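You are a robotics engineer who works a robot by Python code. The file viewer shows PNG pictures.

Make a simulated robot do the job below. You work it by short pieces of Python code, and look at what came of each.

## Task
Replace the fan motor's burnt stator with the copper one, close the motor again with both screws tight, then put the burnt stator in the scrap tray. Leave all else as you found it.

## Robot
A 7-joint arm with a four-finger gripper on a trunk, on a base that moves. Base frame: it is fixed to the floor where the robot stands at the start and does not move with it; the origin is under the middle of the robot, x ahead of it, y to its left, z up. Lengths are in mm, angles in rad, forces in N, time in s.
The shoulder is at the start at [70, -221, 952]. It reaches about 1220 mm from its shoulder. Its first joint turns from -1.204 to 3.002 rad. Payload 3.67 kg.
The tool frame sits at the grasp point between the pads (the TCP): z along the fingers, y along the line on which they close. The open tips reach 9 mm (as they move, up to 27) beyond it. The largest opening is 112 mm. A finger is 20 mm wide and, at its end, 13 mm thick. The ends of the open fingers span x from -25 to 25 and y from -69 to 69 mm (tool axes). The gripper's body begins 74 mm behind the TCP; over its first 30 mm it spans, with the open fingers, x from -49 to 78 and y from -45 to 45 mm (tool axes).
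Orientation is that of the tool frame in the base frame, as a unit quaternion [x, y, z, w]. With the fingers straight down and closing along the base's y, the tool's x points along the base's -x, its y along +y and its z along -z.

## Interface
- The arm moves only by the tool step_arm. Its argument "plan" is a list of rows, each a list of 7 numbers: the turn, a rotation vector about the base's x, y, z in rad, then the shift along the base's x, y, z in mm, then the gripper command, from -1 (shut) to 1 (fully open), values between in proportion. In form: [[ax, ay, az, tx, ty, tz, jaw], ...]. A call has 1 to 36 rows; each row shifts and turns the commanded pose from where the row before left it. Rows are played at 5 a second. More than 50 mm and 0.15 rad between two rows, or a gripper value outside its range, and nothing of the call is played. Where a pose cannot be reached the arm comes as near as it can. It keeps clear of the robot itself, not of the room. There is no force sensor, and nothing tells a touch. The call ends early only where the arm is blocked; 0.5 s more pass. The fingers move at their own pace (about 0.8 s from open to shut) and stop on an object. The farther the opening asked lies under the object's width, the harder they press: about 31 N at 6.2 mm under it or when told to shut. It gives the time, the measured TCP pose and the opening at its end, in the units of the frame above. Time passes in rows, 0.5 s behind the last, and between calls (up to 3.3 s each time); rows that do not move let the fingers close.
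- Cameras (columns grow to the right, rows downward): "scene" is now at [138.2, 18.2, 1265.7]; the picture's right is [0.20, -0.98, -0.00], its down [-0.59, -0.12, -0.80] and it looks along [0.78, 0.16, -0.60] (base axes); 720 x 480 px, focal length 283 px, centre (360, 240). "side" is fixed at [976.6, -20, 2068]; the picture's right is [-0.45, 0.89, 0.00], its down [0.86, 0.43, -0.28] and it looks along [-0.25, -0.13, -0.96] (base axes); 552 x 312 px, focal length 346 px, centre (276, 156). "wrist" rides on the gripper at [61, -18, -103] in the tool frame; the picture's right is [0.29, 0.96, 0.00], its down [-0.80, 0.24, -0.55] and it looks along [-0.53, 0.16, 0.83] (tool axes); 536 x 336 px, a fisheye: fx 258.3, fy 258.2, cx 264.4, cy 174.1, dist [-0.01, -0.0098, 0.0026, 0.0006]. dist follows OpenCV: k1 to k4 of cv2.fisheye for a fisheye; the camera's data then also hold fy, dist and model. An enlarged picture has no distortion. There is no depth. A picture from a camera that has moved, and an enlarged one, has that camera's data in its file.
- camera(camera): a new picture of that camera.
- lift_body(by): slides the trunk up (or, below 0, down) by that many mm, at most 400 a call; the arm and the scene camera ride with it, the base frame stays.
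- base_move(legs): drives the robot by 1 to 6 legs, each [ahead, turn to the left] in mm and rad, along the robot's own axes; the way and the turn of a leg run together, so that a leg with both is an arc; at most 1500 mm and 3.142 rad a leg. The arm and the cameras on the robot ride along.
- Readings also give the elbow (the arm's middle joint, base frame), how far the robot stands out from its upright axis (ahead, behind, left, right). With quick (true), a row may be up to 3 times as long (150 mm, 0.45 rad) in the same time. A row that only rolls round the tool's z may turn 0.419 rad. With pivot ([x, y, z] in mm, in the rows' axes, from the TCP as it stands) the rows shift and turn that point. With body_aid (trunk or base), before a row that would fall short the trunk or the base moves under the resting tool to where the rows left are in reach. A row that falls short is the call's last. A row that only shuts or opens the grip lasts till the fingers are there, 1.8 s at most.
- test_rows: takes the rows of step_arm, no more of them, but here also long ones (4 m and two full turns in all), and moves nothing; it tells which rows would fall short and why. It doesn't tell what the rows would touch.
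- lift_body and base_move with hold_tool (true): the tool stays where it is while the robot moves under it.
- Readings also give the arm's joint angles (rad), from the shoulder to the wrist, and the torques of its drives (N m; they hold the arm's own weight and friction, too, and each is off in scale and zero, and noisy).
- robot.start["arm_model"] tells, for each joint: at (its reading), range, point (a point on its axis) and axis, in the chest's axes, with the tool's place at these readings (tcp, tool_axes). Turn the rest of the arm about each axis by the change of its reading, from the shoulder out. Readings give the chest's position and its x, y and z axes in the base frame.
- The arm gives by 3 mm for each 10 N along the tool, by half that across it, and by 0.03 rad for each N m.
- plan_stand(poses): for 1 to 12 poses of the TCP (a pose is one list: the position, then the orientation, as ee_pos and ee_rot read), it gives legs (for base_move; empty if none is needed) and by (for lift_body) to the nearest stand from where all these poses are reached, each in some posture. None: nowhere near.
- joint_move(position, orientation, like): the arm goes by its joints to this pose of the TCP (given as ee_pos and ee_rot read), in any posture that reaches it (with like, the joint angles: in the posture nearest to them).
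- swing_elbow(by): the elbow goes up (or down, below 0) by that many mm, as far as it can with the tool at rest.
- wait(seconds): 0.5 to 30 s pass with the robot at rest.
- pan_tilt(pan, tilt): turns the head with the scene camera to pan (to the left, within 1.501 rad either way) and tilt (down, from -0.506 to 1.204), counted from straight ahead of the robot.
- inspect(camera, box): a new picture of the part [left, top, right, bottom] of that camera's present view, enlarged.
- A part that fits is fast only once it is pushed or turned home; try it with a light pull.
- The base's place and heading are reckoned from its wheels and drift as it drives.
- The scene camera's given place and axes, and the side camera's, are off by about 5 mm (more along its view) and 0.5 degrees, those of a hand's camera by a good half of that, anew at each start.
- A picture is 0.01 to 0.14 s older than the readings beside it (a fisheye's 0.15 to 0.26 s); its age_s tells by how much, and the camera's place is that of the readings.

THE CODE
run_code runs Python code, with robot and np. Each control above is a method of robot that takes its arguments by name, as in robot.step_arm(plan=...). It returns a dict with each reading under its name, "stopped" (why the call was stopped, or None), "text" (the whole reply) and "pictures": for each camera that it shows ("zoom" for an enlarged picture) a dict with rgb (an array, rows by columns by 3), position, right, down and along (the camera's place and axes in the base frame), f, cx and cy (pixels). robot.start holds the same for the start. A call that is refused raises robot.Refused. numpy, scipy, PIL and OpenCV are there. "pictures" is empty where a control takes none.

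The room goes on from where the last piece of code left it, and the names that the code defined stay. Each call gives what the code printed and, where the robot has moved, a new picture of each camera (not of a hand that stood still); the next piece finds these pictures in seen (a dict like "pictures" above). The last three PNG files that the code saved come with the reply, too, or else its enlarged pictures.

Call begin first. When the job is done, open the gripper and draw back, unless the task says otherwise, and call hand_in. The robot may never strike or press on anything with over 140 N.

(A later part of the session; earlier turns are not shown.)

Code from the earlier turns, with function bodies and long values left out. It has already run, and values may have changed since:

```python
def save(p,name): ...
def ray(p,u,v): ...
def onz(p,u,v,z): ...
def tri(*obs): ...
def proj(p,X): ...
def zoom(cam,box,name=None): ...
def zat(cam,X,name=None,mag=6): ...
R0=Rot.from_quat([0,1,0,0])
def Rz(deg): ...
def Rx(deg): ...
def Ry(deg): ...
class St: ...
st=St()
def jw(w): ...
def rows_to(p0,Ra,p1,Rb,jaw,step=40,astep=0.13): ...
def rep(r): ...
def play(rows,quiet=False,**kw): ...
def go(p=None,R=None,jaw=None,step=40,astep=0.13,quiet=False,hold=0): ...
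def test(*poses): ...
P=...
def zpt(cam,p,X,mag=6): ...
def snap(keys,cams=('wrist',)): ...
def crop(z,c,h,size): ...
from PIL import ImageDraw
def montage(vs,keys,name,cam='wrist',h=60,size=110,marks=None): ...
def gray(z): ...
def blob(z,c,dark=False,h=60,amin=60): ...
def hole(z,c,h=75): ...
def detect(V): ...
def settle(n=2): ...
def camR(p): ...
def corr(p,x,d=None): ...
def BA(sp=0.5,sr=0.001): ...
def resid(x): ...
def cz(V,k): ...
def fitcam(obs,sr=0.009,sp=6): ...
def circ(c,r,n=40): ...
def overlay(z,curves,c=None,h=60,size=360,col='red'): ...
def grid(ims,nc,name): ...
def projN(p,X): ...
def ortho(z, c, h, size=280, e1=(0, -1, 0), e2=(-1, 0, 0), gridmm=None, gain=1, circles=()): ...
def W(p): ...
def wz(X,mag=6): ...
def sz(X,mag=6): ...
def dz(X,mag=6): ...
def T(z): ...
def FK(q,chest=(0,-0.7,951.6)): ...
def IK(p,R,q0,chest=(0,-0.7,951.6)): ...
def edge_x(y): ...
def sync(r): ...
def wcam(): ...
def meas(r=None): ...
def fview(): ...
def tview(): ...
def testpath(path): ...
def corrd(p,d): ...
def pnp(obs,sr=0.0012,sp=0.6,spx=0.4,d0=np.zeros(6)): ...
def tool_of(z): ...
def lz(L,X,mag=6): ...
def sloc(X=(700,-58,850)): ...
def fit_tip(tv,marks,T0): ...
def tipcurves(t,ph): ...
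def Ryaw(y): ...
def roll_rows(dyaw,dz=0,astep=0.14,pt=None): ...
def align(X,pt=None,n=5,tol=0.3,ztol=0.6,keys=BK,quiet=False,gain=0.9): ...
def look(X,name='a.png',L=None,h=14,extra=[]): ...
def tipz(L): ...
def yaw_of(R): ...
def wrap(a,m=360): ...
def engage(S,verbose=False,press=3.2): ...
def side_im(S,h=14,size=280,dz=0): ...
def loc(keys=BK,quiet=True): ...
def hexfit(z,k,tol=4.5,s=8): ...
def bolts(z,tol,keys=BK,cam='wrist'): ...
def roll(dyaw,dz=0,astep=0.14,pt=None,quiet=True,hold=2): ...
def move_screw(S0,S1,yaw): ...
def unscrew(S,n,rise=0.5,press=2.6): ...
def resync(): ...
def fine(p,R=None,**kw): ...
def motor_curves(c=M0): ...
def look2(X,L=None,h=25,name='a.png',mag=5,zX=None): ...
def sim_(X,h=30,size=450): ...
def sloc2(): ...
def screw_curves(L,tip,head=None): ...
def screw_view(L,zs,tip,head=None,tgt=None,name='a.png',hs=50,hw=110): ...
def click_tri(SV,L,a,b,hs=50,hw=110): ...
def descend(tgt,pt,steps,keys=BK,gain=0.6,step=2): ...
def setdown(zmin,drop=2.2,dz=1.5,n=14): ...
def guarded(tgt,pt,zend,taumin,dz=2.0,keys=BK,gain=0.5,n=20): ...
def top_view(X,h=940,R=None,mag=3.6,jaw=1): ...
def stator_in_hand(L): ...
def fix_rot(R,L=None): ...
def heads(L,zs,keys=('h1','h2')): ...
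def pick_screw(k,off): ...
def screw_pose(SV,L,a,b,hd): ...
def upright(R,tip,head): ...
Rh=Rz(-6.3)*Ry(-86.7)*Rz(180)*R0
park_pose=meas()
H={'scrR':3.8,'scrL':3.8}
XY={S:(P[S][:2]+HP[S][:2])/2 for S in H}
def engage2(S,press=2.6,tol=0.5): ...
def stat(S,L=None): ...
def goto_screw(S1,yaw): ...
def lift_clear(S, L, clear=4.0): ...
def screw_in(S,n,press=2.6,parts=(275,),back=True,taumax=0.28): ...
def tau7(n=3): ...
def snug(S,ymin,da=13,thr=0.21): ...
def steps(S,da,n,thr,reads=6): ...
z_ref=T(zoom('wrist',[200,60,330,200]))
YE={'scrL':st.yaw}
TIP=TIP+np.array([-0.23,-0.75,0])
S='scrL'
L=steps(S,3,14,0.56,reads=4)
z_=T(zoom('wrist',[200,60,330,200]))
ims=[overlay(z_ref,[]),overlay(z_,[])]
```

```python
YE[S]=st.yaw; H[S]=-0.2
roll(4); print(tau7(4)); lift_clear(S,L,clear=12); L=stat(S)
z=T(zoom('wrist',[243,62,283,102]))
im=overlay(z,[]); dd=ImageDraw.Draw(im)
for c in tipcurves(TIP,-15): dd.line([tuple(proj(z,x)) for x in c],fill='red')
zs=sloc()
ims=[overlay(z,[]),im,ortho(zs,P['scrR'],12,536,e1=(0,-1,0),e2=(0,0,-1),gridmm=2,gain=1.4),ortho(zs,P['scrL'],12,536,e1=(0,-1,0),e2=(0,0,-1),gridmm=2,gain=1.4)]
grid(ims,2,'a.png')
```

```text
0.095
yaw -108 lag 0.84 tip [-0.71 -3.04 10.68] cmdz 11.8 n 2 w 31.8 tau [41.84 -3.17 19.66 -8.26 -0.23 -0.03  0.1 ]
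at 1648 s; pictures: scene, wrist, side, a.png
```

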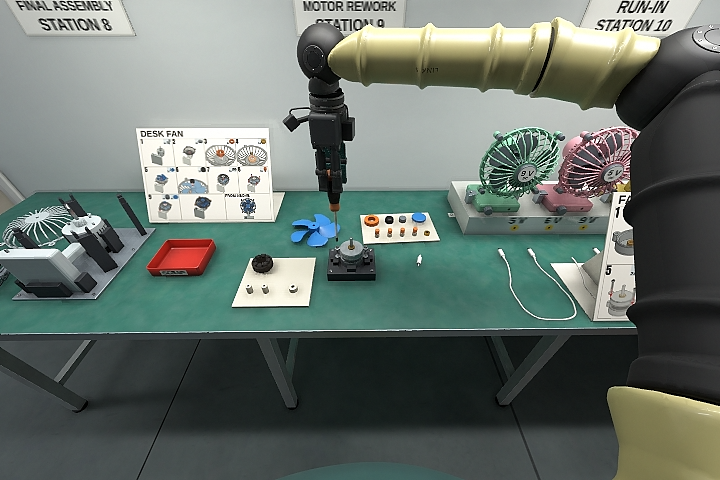

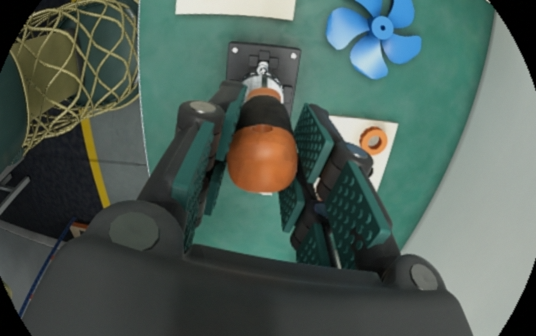

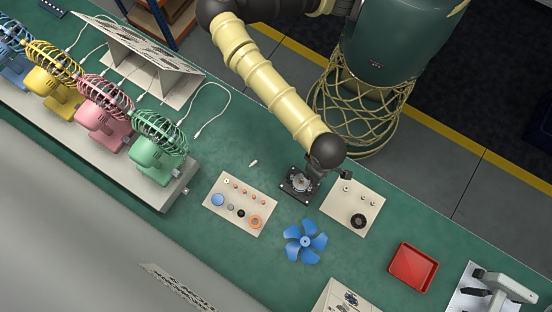

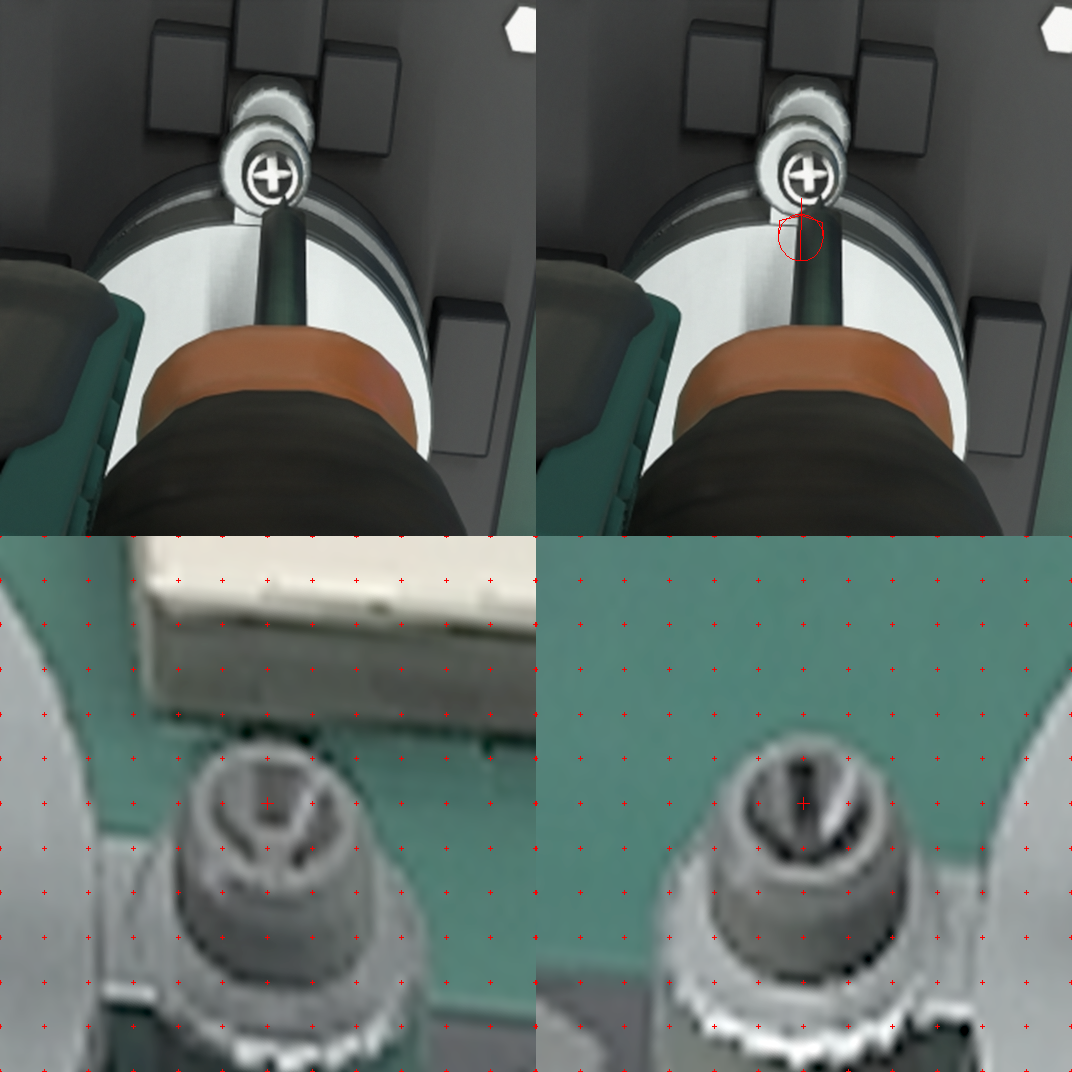

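```python
TIP=TIP+np.array([1.2,2.2,0])
resync(); go(np.r_[st.p[:2],915+TIP[2]],step=15,quiet=True)
go([690,-140,915+TIP[2]],step=20,quiet=True); go([690,-140,1068],step=15,quiet=True); st.last=settle(1)
tv=[];ims=[]; T0=TIP.copy()
for k,yw in enumerate([-191,-101,-11]):
    roll(yw-st.yaw); st.last=settle(0.7)
    L=loc(quiet=False); z=sloc(); tv.append((L,z)); X0=L.p+L.R.apply(T0)
    ims.append(ortho(z,X0,12,300,e1=(0,-1,0),e2=(0,0,-1),gridmm=4,gain=1.5))
    if k==0:
        zt=T(zoom('wrist',[243,62,283,102])); im=overlay(zt,[]); dd=ImageDraw.Draw(im)
        for c in tipcurves(TIP,-15): dd.line([tuple(proj(zt,x)) for x in c],fill='red')
        save(im,'b.png')
grid(ims,3,'a.png')
```

```text
loc [ 689.64 -138.08 1067.18] ['b1', 'b2', 'b4'] res 0.18 d [ 0.02  0.03 -0.11] [0.45 0.36 0.28] ee [690.9, -138.6, 1067.0]
Traceback (most recent call last):
  File "code148", line 12, in <module>
    save(im,'b.png')
    ~~~~^^^^^^^^^^^^
  File "code1", line 5, in save
    Image.fromarray(np.asarray(p['rgb']).astype('uint8')).save(name)
                               ~^^^^^^^
TypeError: 'Image' object is not subscriptable
at 1656 s; pictures: scene, wrist, side, 4202_zoom.png, 4204_zoom.png, 4205_zoom.png
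```

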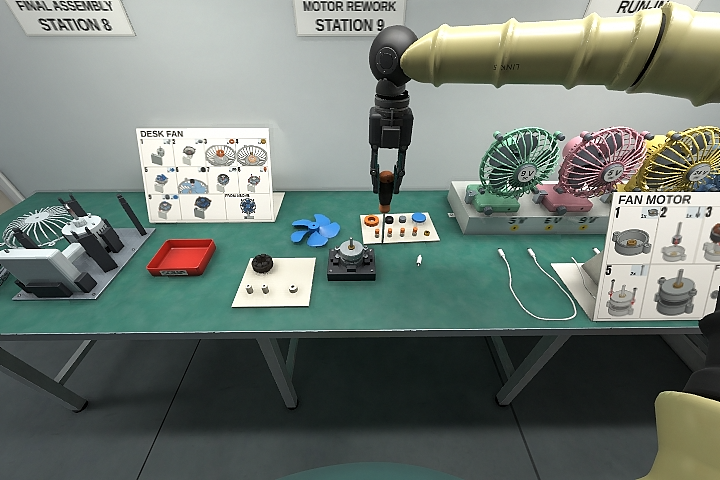

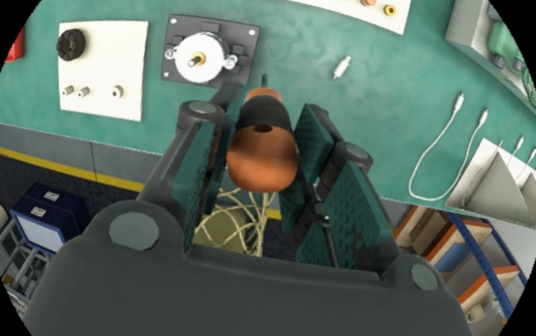

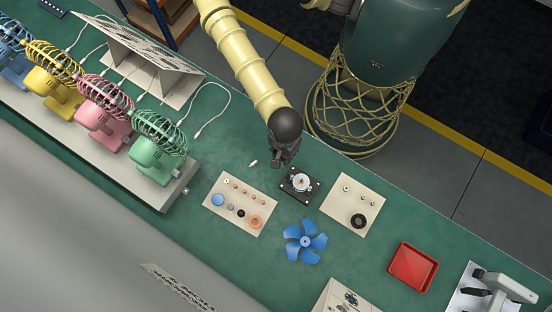

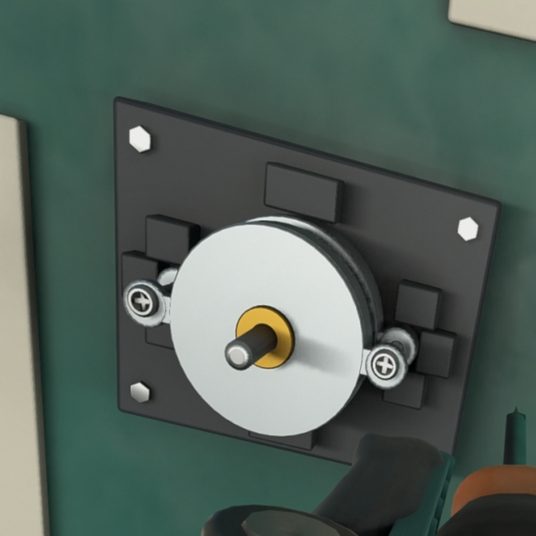

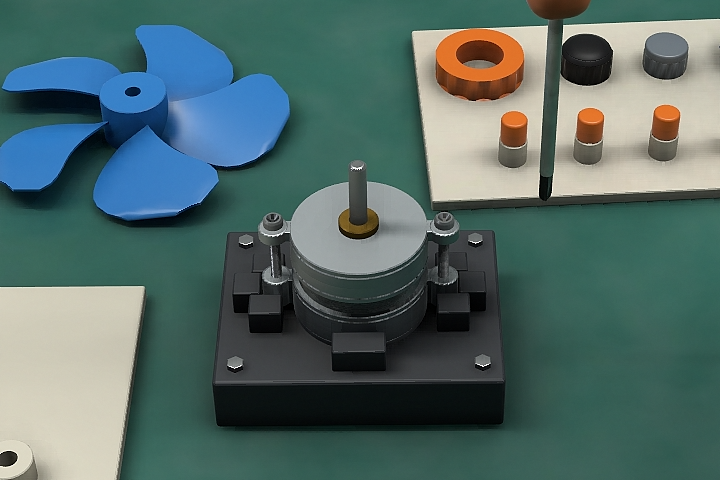

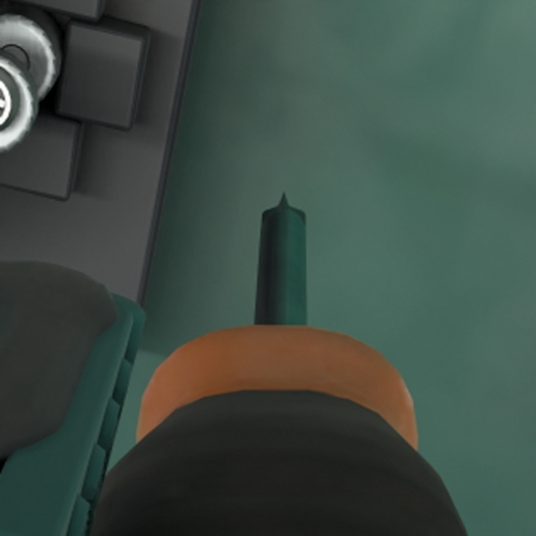

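```python
for k,yw in enumerate([-101,-11]):
    roll(yw-st.yaw); st.last=settle(0.7)
    L=loc(quiet=False); z=sloc(); tv.append((L,z)); X0=L.p+L.R.apply(T0)
    ims.append(ortho(z,X0,12,300,e1=(0,-1,0),e2=(0,0,-1),gridmm=4,gain=1.5))
im.save('b.png'); grid(ims,3,'a.png'); print(T0)
```

```text
loc [ 689.19 -139.53 1066.72] ['b3', 'b4'] res 0.05 d [-0.01 -0.04 -0.  ] [ 0.38 -0.47 -0.2 ] ee [688.1, -139.6, 1066.9]
loc [ 691.31 -141.63 1067.43] ['b1', 'b2', 'b3'] res 0.05 d [-0.04 -0.04  0.  ] [ 1.06 -0.47 -0.44] ee [690.6, -141.1, 1067.8]
[  0.92   1.33 193.6 ]
at 1664 s; pictures: scene, wrist, side, b.png, a.png
```

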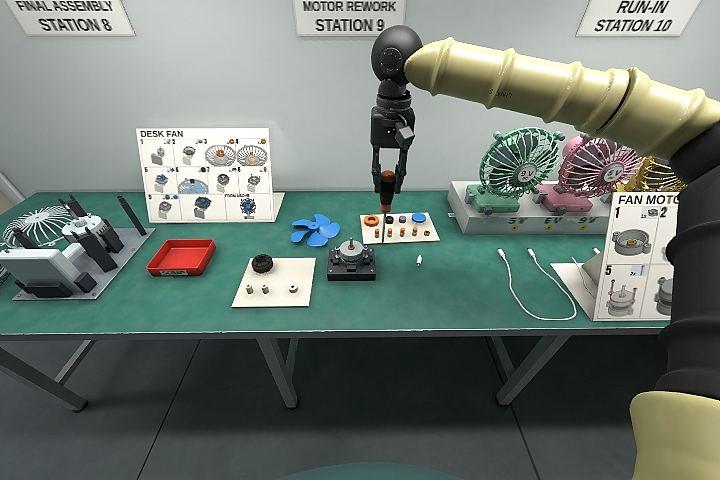

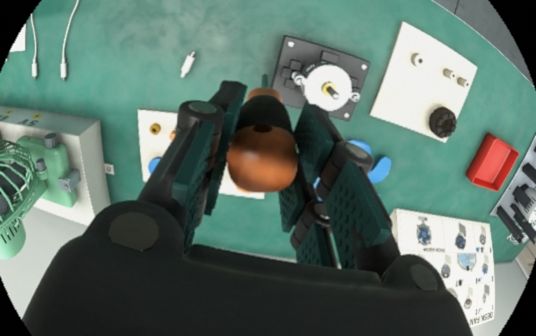

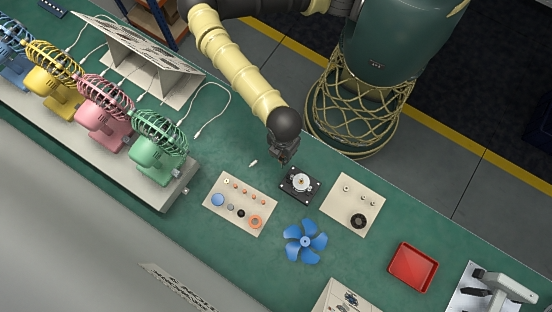

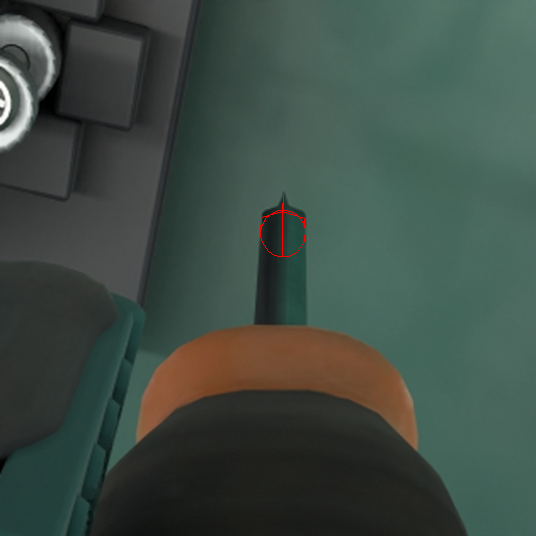

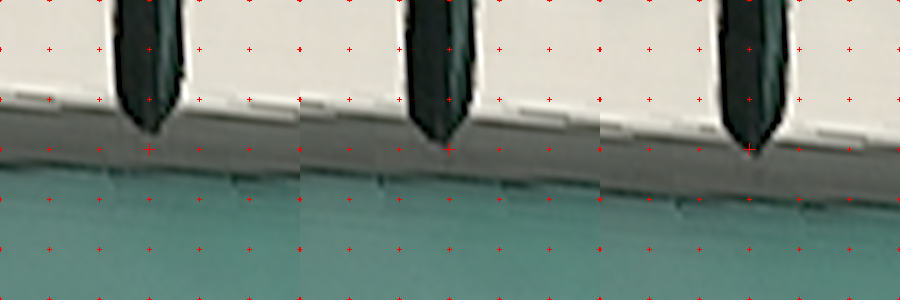

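```python
TIP=fit_tip(tv,[(151.5,136),(142,147),(154,158)],T0)
S='scrR'; XY[S]=P[S][:2]+[0.1,-0.2]; H[S]=-0.1
resync(); go(st.p+[0,0,10],quiet=True); roll(-28.5-st.yaw,hold=0)
go(np.r_[XY[S],P[S][2]+12+TIP[2]],step=15,quiet=True); st.last=settle(1)
L=align(np.r_[XY[S],P[S][2]+4],n=3,tol=0.5,ztol=0.9)
L,dep=engage2(S,press=3.2); stat(S,L)
look(P[S],L=L)
```

```text
[  1.79   1.28 193.4    0.59] [-0.    0.05 -0.02 -0.02  0.   -0.03  0.08]
  align 0 [-1.1  -1.36 -8.07] ['b1', 'b2', 'b3'] tilt [ 0.22 -0.03]
  align 1 [-1.2   0.64 -0.1 ] ['b1', 'b2', 'b3'] tilt [ 0.25 -0.02]
  align 2 [-0.82 -1.11  0.07] ['b1', 'b2', 'b3'] tilt [0.19 0.06]
  align 3 [1.06 0.02 0.47] ['b1', 'b2', 'b3'] tilt [0.23 0.01]
 engage err [0.13 0.33 1.11] depth -4.0 n 3 tau1 37.7
yaw -28 lag 1.31 tip [-0.18  0.13 -4.07] cmdz -5.8 n 3 w 31.8 tau [37.7  -5.39 18.32 -5.98 -0.05 -0.39  0.  ]
at 1674 s; pictures: scene, wrist, side, a.png
```

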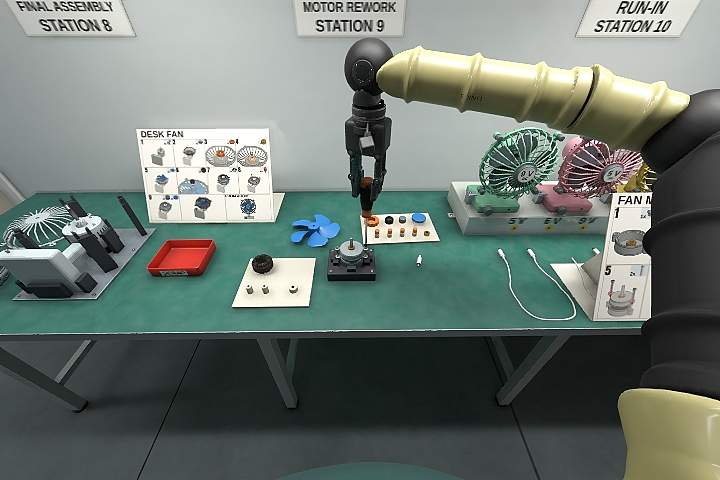

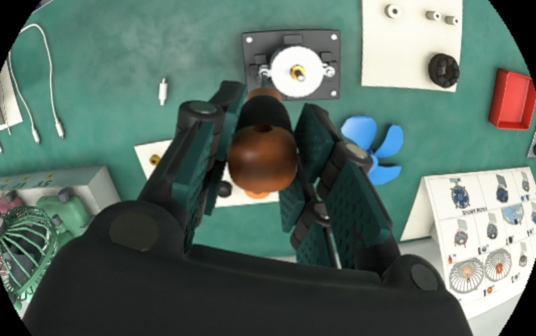

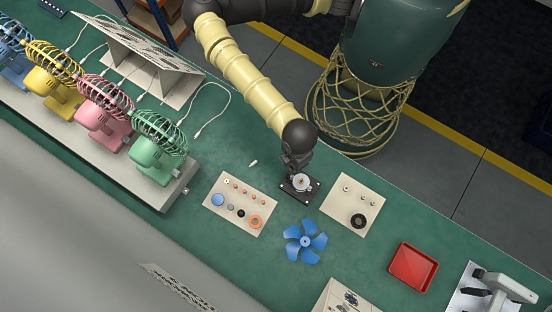

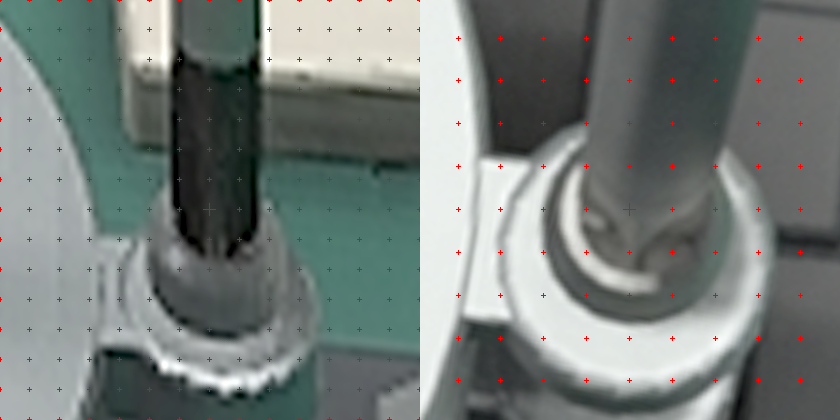

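```python
go(st.p+[0,0,-1.5],quiet=True)
L=steps(S,1.0,16,0.47,reads=4)
ims=[side_im(S)]; grid(ims,1,'a.png')
```

```text
yaw -29.5 tau7 0.100 lag 0.99 tipz -4.40 w 31.8 tau1 35.8
yaw -30.5 tau7 0.165 lag 1.07 tipz -4.35 w 31.8 tau1 35.7
yaw -31.5 tau7 0.368 lag 1.49 tipz -3.92 w 31.8 tau1 36.0
yaw -32.5 tau7 0.647 lag 2.20 tipz -4.38 w 31.8 tau1 37.9
at 1686 s; pictures: scene, wrist, side, a.png
```

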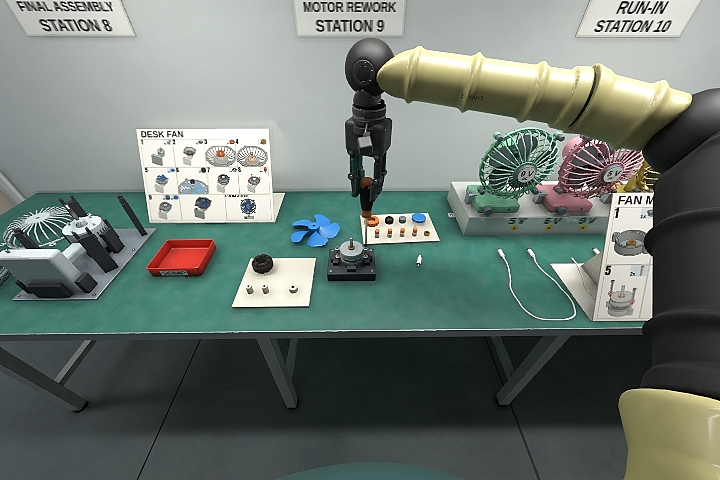

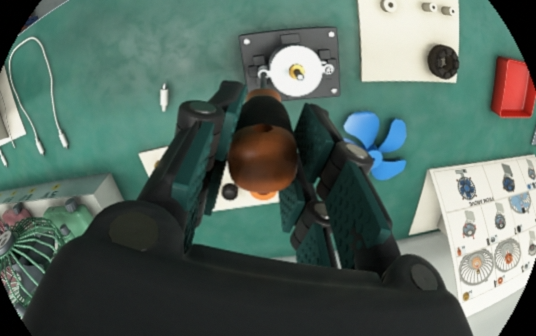

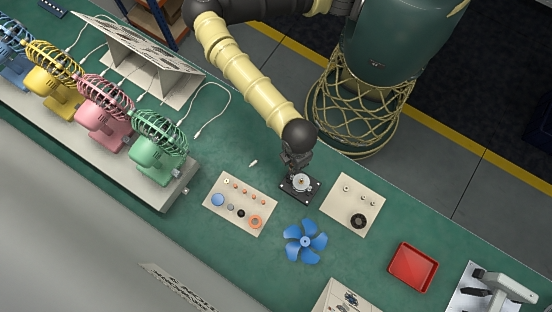

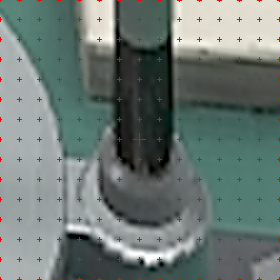

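```python
roll(3); print(tau7(3)); lift_clear(S,L,clear=12); resync()
go(np.r_[st.p[:2],905+TIP[2]],step=12,quiet=True)
go([660,-170,905+TIP[2]],step=20,quiet=True)
roll(-186.2-st.yaw,hold=0); go([640,-200,1080],Rz(-186.2)*R0,step=15)
tr=st.last['trunk travel left (down, up)'] if 'trunk travel left (down, up)' in st.last else None; print(tr, [k for k in st.last.keys()])
zs=sloc(); ims=[ortho(zs,P['scrL'],12,400,e1=(0,-1,0),e2=(0,0,-1),gridmm=2,gain=1.4),ortho(zs,P['scrR'],12,400,e1=(0,-1,0),e2=(0,0,-1),gridmm=2,gain=1.4)]
grid(ims,2,'a.png')
```

```text
0.08666666666666667
t 1697.8 pos [ 639.8 -200.  1080.6] err [-0.2  0.   0.6] rerr(deg) [-0.1   0.24  1.39] w 31.8 stop None
   q [2.29 0.84 1.16 1.96 2.06 1.55 1.09] tau [ 33.31 -12.62  18.92  -9.06  -0.18   0.     0.1 ]
[-510.0, 330.0] ['stopped', 'text', 't', 'ee_pos', 'ee_rot', 'gripper_width', 'joint angles', 'joint torques', 'elbow', "joints allow a turn about the tool's z of", 'trunk travel left (down, up)', 'robot x, y, heading', 'stands out', 'chest position', 'chest axes', 'head pan, tilt', 'pictures']
at 1698 s; pictures: scene, wrist, side, a.png
```

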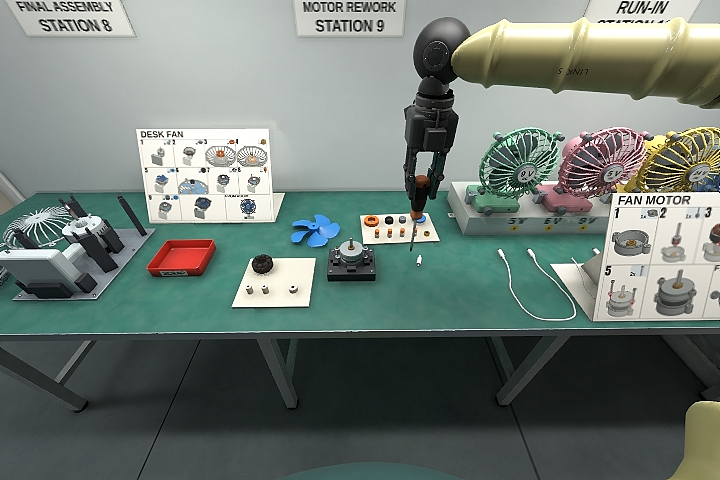

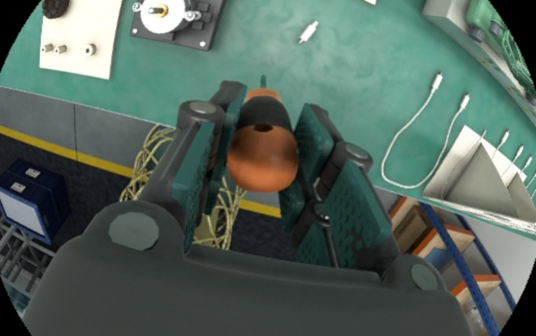

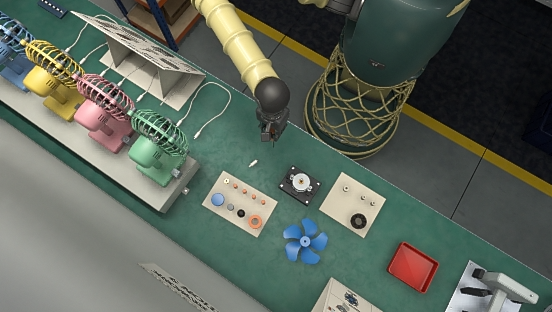

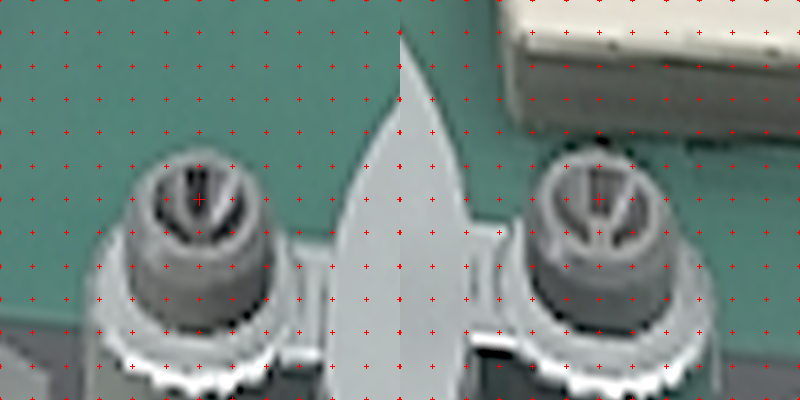

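```python
r=robot.lift_body(by=230,hold_tool=True); print(r['text'][:500])
r=robot.pan_tilt(pan=-0.1,tilt=0.95); st.last=settle(1.5)
m,Rm=meas(); st.p=m.copy(); st.R=Rm
down_path=[([640,-200,1080],Rz(-186.2)*R0),([620,-300,985],Rz(-6.2)*Ry(-45)*Rz(180)*R0),([540,-305,900],Rh),([445,-300,850],Rh),([444.2,-294.5,812],Rh)]
print(testpath(down_path))
```

```text
t: 1701.7
ee_pos: [640.6, -200.1, 1078.4]
ee_rot: [0.999, -0.042, -0.002, 0.002]
gripper_width: 31.8
joint angles: [2.051, 0.853, 1.007, 2.077, 1.761, 1.265, 1.189]
joint torques: [36.76, -8.5, 19.9, -4.69, -0.2, 0.02, 0.05]
elbow: [403.6, -592.8, 1441.0]
trunk travel left (down, up): [-740.0, 100.0]
robot x, y, heading: [0.3, -0.7, 0.002]
stands out: [730.0, 280.0, 300.0, 685.0]
chest position: [-0.1, 0.1, 1289.8]
chest axes: [[1.0, 0.0, -0.0003], [0.0, 1.0, 0.0004], [0.0003, -0.0004, 1.0]]
hea
every row is in reach
True
at 1704 s; pictures: scene, wrist, side
```

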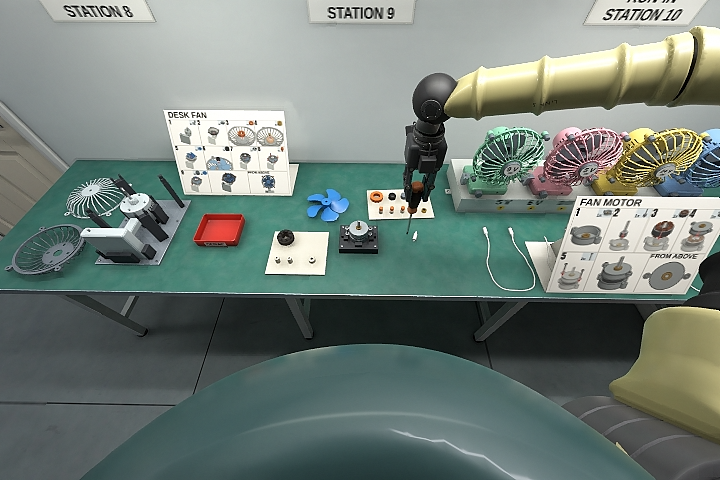

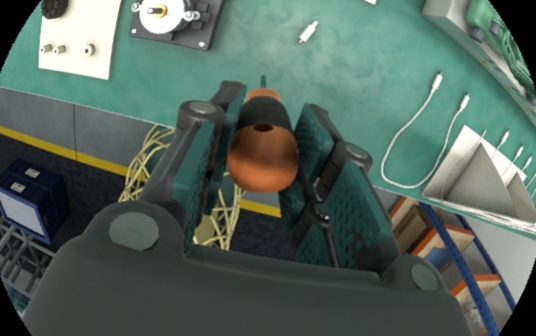

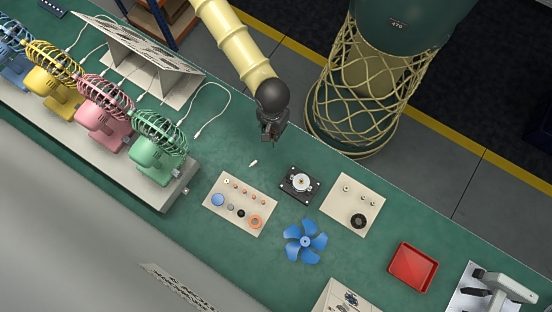

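```python
for p_,R_ in down_path[:3]:
    r=go(p_,R_,step=15,astep=0.07); print(r['elbow'])
    if r['stopped']: break
```

```text
t 1704.8 pos [ 639.8 -201.4 1082. ] err [-0.2 -1.4  2. ] rerr(deg) [-0.11  0.12 -0.11] w 31.8 stop None
   q [2.05 0.85 1.01 2.08 1.76 1.27 1.22] tau [36.46 -9.07 18.93 -4.29 -0.24  0.01  0.11]
[403.2, -595.0, 1440.3]
t 1707.8 pos [ 618.4 -300.7  985. ] err [-1.6 -0.7  0. ] rerr(deg) [0.29 0.12 0.11] w 31.8 stop None
   q [1.91 1.16 0.79 2.42 0.44 1.14 1.73] tau [26.12 -9.54 17.13  2.39 -1.43  0.22  0.07]
[295.3, -687.0, 1342.4]
t 1710.4 pos [ 539.7 -305.6  902. ] err [-0.3 -0.6  2. ] rerr(deg) [ 0.37 -0.24  0.05] w 31.8 stop None
   q [ 1.37  1.06  0.67  2.35 -0.82  1.7   2.18] tau [22.45  4.51 10.78  9.62 -1.87  1.01  0.09]
[330.9, -663.7, 1203.6]
at 1710 s; pictures: scene, wrist, side
```

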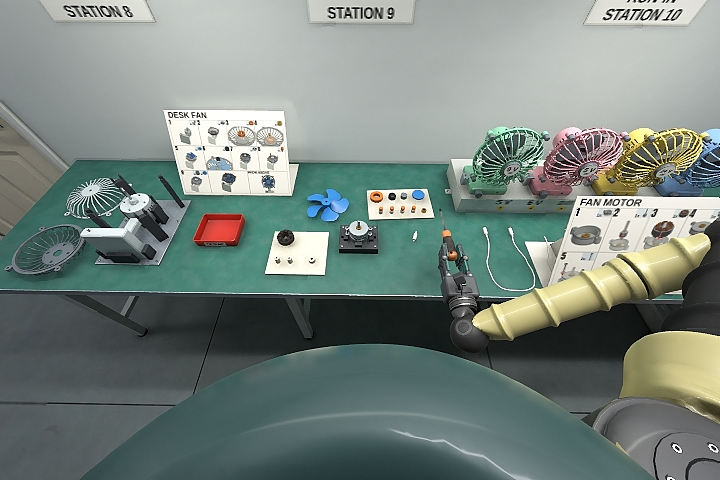

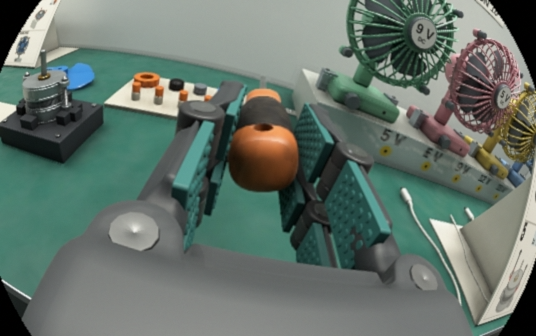

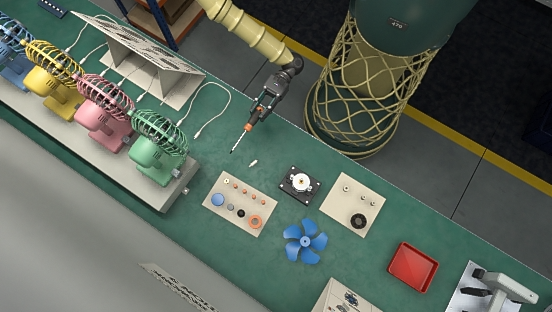

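```python
zm=zoom('wrist',[5,35,105,135]); 
for p_,R_ in down_path[3:]:
    r=go(p_,R_,step=12,astep=0.07); print(r['elbow'])
    if r['stopped']: break
st.last=settle(1); m,Rm=meas(); print(m, np.degrees((Rm*park_pose[1].inv()).as_rotvec()))
ims=[overlay(zm,[])]; tview(); grid(ims,2,'a.png')
```

```text
t 1712.6 pos [ 445.4 -300.4  850.3] err [ 0.4 -0.4  0.3] rerr(deg) [ 0.3  -0.23  0.13] w 31.8 stop None
   q [ 1.09  1.05  0.7   2.34 -1.02  1.83  2.16] tau [17.84 10.48  6.77 12.05 -1.85  0.95  0.12]
[305.4, -659.2, 1141.6]
t 1713.9 pos [ 443.1 -293.8  812.4] err [-1.1  0.7  0.4] rerr(deg) [ 0.47 -0.08  0.12] w 31.8 stop None
   q [ 0.99  1.02  0.78  2.26 -1.03  1.83  2.17] tau [18.09 12.54  6.92 11.97 -1.73  1.01  0.05]
[305.0, -650.3, 1107.9]
[ 443.2  -294.69  812.68] [ 0.19 -0.2  -0.27]
at 1715 s; pictures: scene, wrist, side, a.png
```

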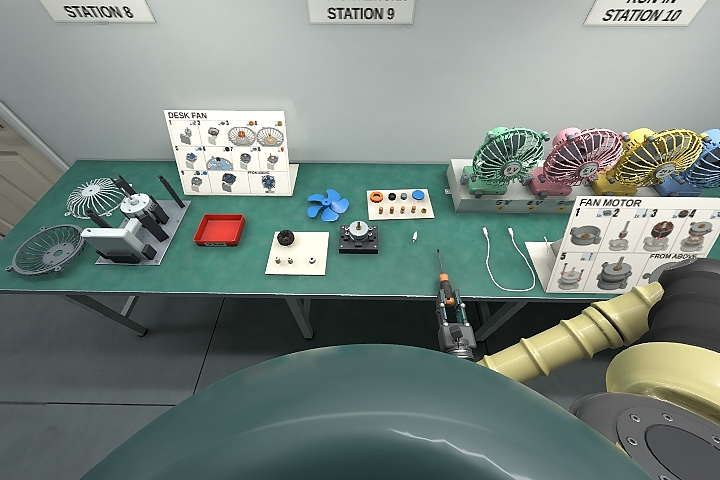

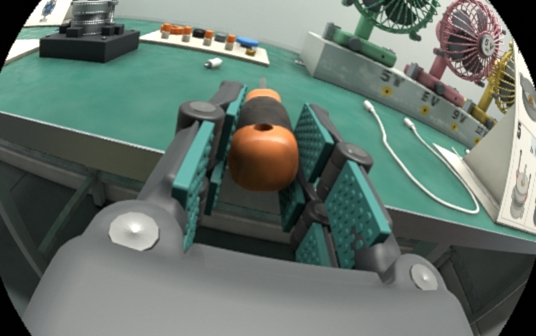

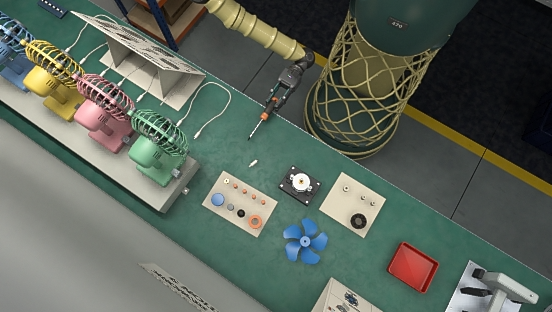

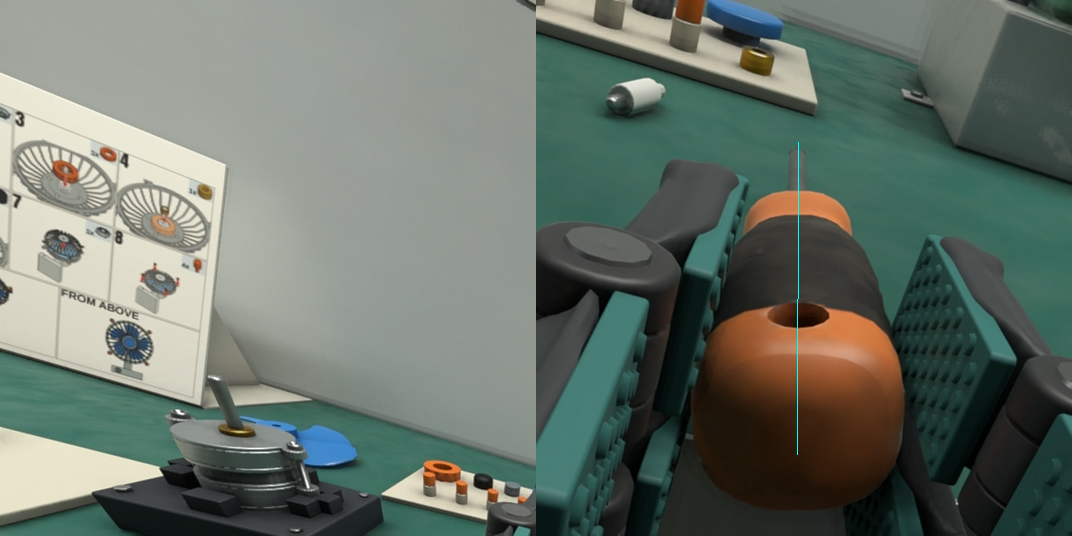

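```python
go(st.p+[0.8,0,-11],step=4,quiet=True,hold=1); m=meas()[0]; print(m)
go(st.p+[0,0,797.5-m[2]],step=1.5,quiet=True,hold=2); m=meas()[0]; print(m)
ims=[]; tview()
r=go(jaw=jw(38),hold=3); r=go(jaw=jw(50),hold=3); tview()
grid(ims,2,'a.png')
```

```text
[ 443.17 -294.95  801.17]
[ 443.35 -293.98  798.73]
t 1718.3 pos [ 443.8 -294.4  798.4] err [-1.2   0.1   1.07] rerr(deg) [ 0.37 -0.32  0.04] w 37.6 stop None
   q [ 0.98  1.    0.78  2.23 -1.03  1.83  2.19] tau [17.31 12.    6.72 11.54 -1.56  0.93  0.14]
t 1719.5 pos [ 444.1 -294.3  798.9] err [-0.9   0.2   1.57] rerr(deg) [ 0.37 -0.15 -0.12] w 49.7 stop None
   q [ 0.98  1.    0.78  2.23 -1.03  1.83  2.19] tau [17.47 12.09  7.02 11.37 -1.6   0.95  0.1 ]
at 1720 s; pictures: scene, wrist, side, a.png
```

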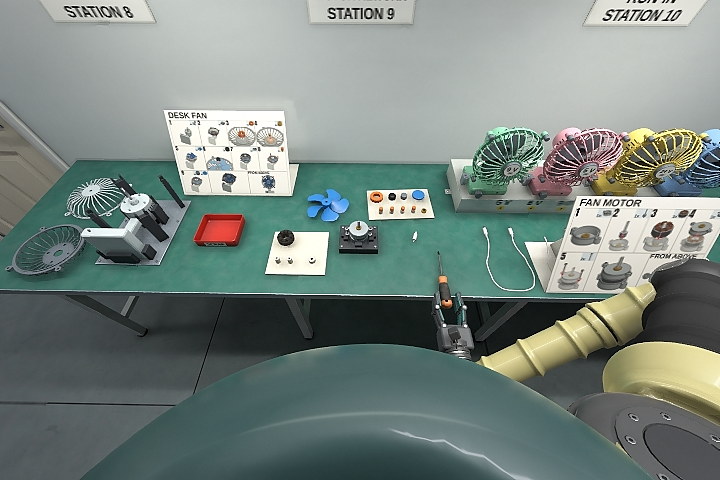

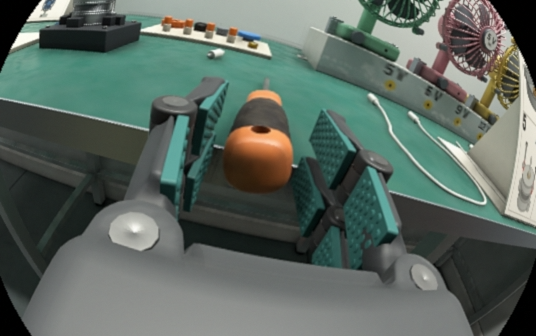

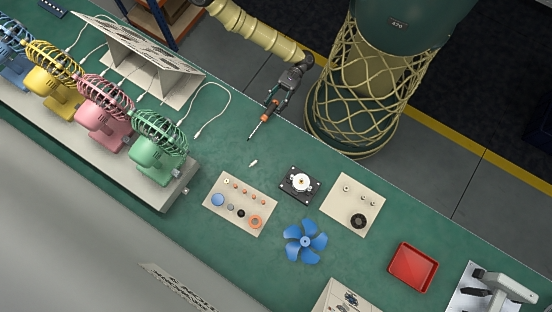

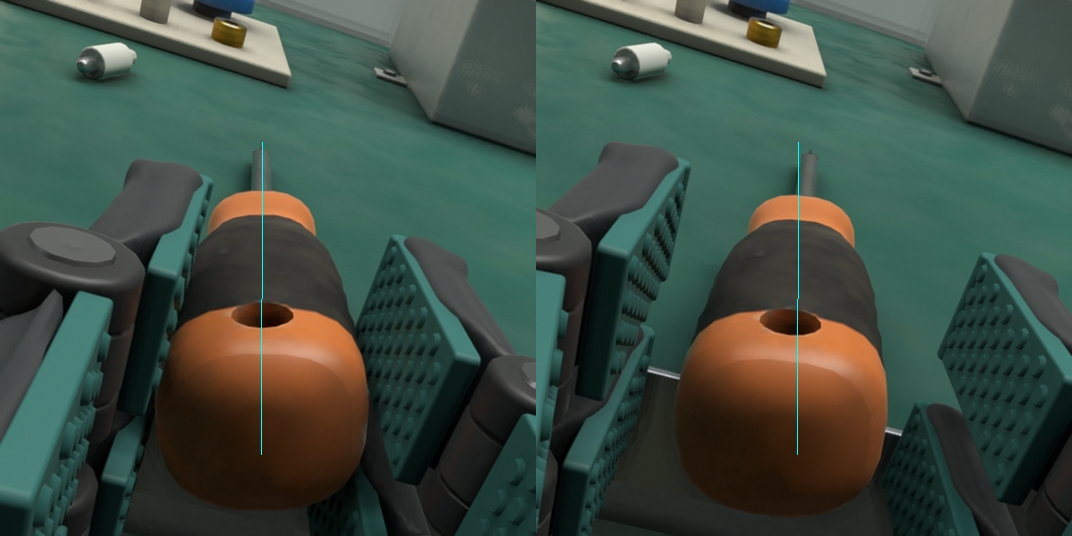

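```python
ax=st.R.apply([0,0,1]); go(st.p-50*ax,step=10,quiet=True)
resync()
path2=[(st.p+[0,0,70],Rh),([480,-300,915],Rh),([520,-300,950],Rz(-6.2)*Ry(-45)*Rz(180)*R0),([520,-300,950],Rz(-186.2)*R0),([520,-300,950],Rz(-96.2)*R0),([490,-300,900],Rz(-6.2)*R0)]
if testpath(path2):
    for p_,R_ in path2:
        r=go(p_,R_,step=20,astep=0.1); print(r['elbow'])
        if r['stopped']: break
    st.yaw=-6.2
```

```text
would fall short: row 3, 4, 5, 6 (row 3: joint 4 at its end (1 is at the shoulder); short by 39.0 mm and 0.541 rad; another posture of the arm reaches the last pose; with body_aid the robot looks for a place from which the rows are in reach)
at 1721 s; pictures: scene, wrist, side
```

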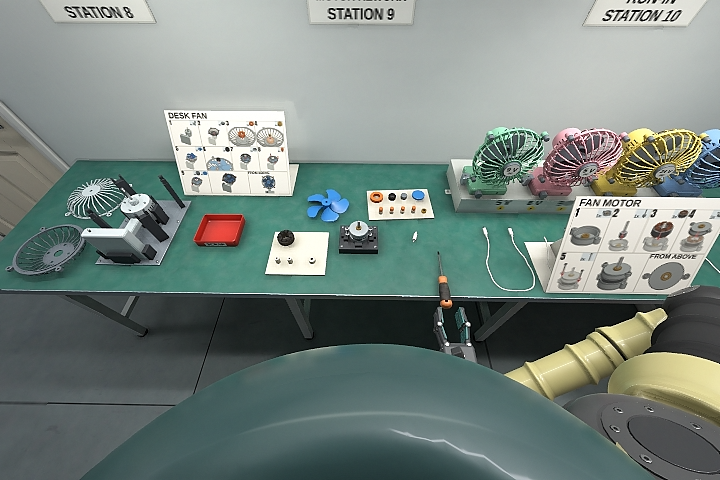

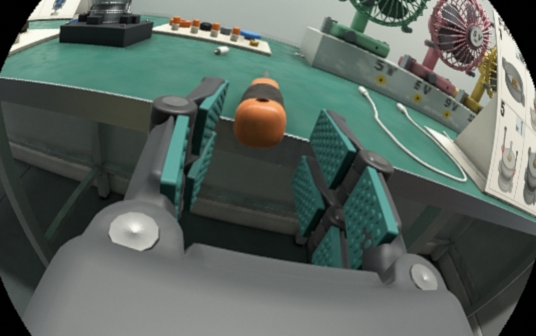

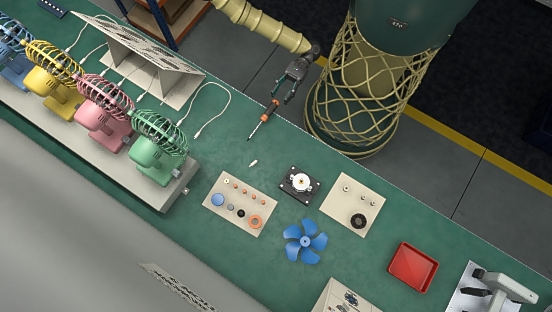

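```python
path2=[(st.p+[0,0,65],Rh),([540,-305,900],Rh),([620,-300,985],Rz(-6.2)*Ry(-45)*Rz(180)*R0),([620,-280,1000],Rz(-186.2)*R0),([590,-280,960],Rz(-96.2)*R0),([560,-290,930],Rz(-6.2)*R0),([490,-300,880],Rz(-6.2)*R0)]
ok=testpath(path2+[([480,-299,811],Rz(-6.2)*R0)])
if ok:
    for p_,R_ in path2:
        r=go(p_,R_,step=20,astep=0.1); print(r['elbow'])
        if r['stopped']: break
    st.yaw=-6.2
```

```text
every row is in reach
t 1722.4 pos [ 395.3 -287.3  867.7] err [ 0.66 -0.12  1.44] rerr(deg) [ 0.46 -0.08 -0.04] w 49.7 stop None
   q [ 0.88  1.12  0.86  2.41 -1.15  1.82  2.04] tau [12.18 15.11  5.61 12.83 -1.73  0.78  0.08]
[249.9, -678.4, 1113.5]
t 1724.4 pos [ 542.6 -306.5  899.9] err [ 2.6 -1.5 -0.1] rerr(deg) [ 0.46 -0.16  0.12] w 49.7 stop None
   q [ 1.09  1.17  1.    2.34 -0.88  1.57  2.08] tau [18.9  11.51 11.06 10.33 -1.84  0.79  0.05]
[269.0, -687.4, 1165.9]
t 1726.4 pos [ 618.1 -301.6  984.2] err [-1.9 -1.6 -0.8] rerr(deg) [ 0.12  0.03 -0.08] w 49.7 stop None
   q [1.52 1.25 1.22 2.41 0.43 1.21 1.58] tau [23.73  0.95 17.05  4.25 -1.35  0.03  0.09]
[269.4, -704.5, 1271.3]
t 1728.4 pos [ 620.4 -281.1 1000. ] err [ 0.4 -1.1 -0. ] rerr(deg) [ 0.22 -0.13 -0.11] w 49.7 stop None
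   q [1.64 1.09 1.31 2.11 1.49 1.38 1.13] tau [31.55 -2.14 19.32  0.44 -0.32 -0.02  0.14]
[343.7, -665.4, 1314.0]
t 1732.1 pos [ 589.3 -279.7  959.3] err [-0.7  0.3 -0.7] rerr(deg) [-0.16  0.01 -0.45] w 49.7 stop None
   q [ 1.63  1.1   1.22  2.16  1.43  1.31 -0.38] tau [30.88 -1.4  19.43  0.92 -0.27 -0.11  0.08]
[337.5, -669.8, 1308.2]
t 1735.7 pos [ 559.4 -290.5  929.8] err [-0.6 -0.5 -0.2] rerr(deg) [ 0.12  0.11 -0.22] w 49.7 stop None
   q [ 1.66  1.13  1.12  2.21  1.38  1.25 -1.93] tau [28.97 -2.95 18.22  1.8  -0.14  0.01  0.13]
[321.6, -678.1, 1307.2]
t 1737.2 pos [ 487.9 -302.6  877.6] err [-2.1 -2.6 -2.4] rerr(deg) [ 0.12  0.11 -0.34] w 49.7 stop None
   q [ 1.55  1.21  1.09  2.31  1.21  1.21 -1.86] tau [23.83 -0.21 15.77  4.25 -0.23 -0.04  0.09]
[283.2, -698.2, 1284.2]
at 1737 s; pictures: scene, wrist, side
```

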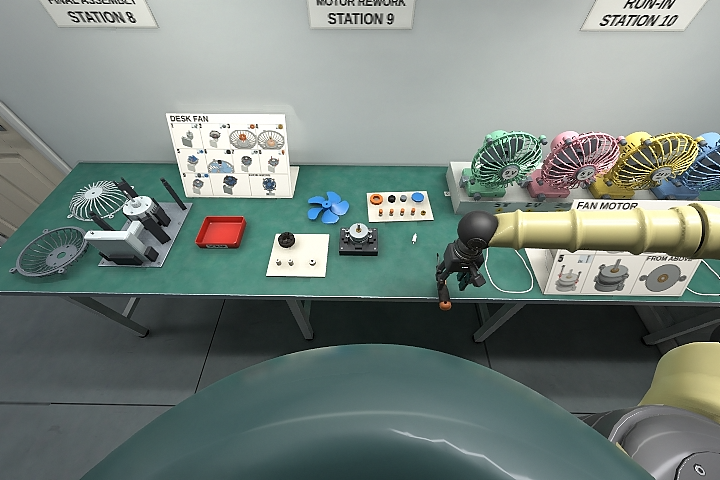

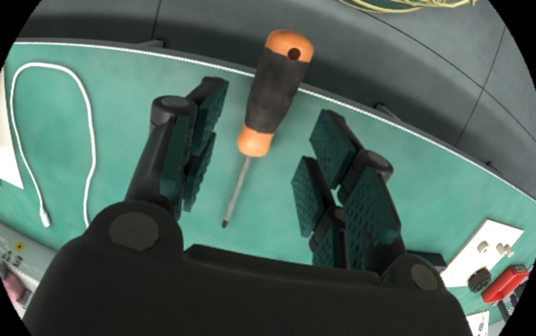

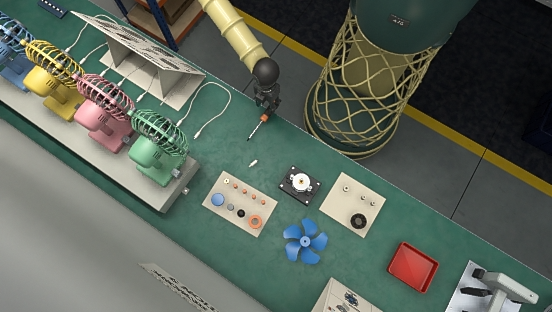

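```python
st.last=settle(1)
z=W(zoom('wrist',[160,15,380,235]))
print(meas()[0])
ims=[ortho(z,[480,-299,796],70,560,gridmm=10,gain=1.3), ortho(z,[620,-318,785],30,560,gridmm=10,gain=1.3)]
grid(ims,2,'a.png')
```

```text
[ 488.43 -302.04  877.96]
at 1738 s; pictures: scene, wrist, side, a.png
```

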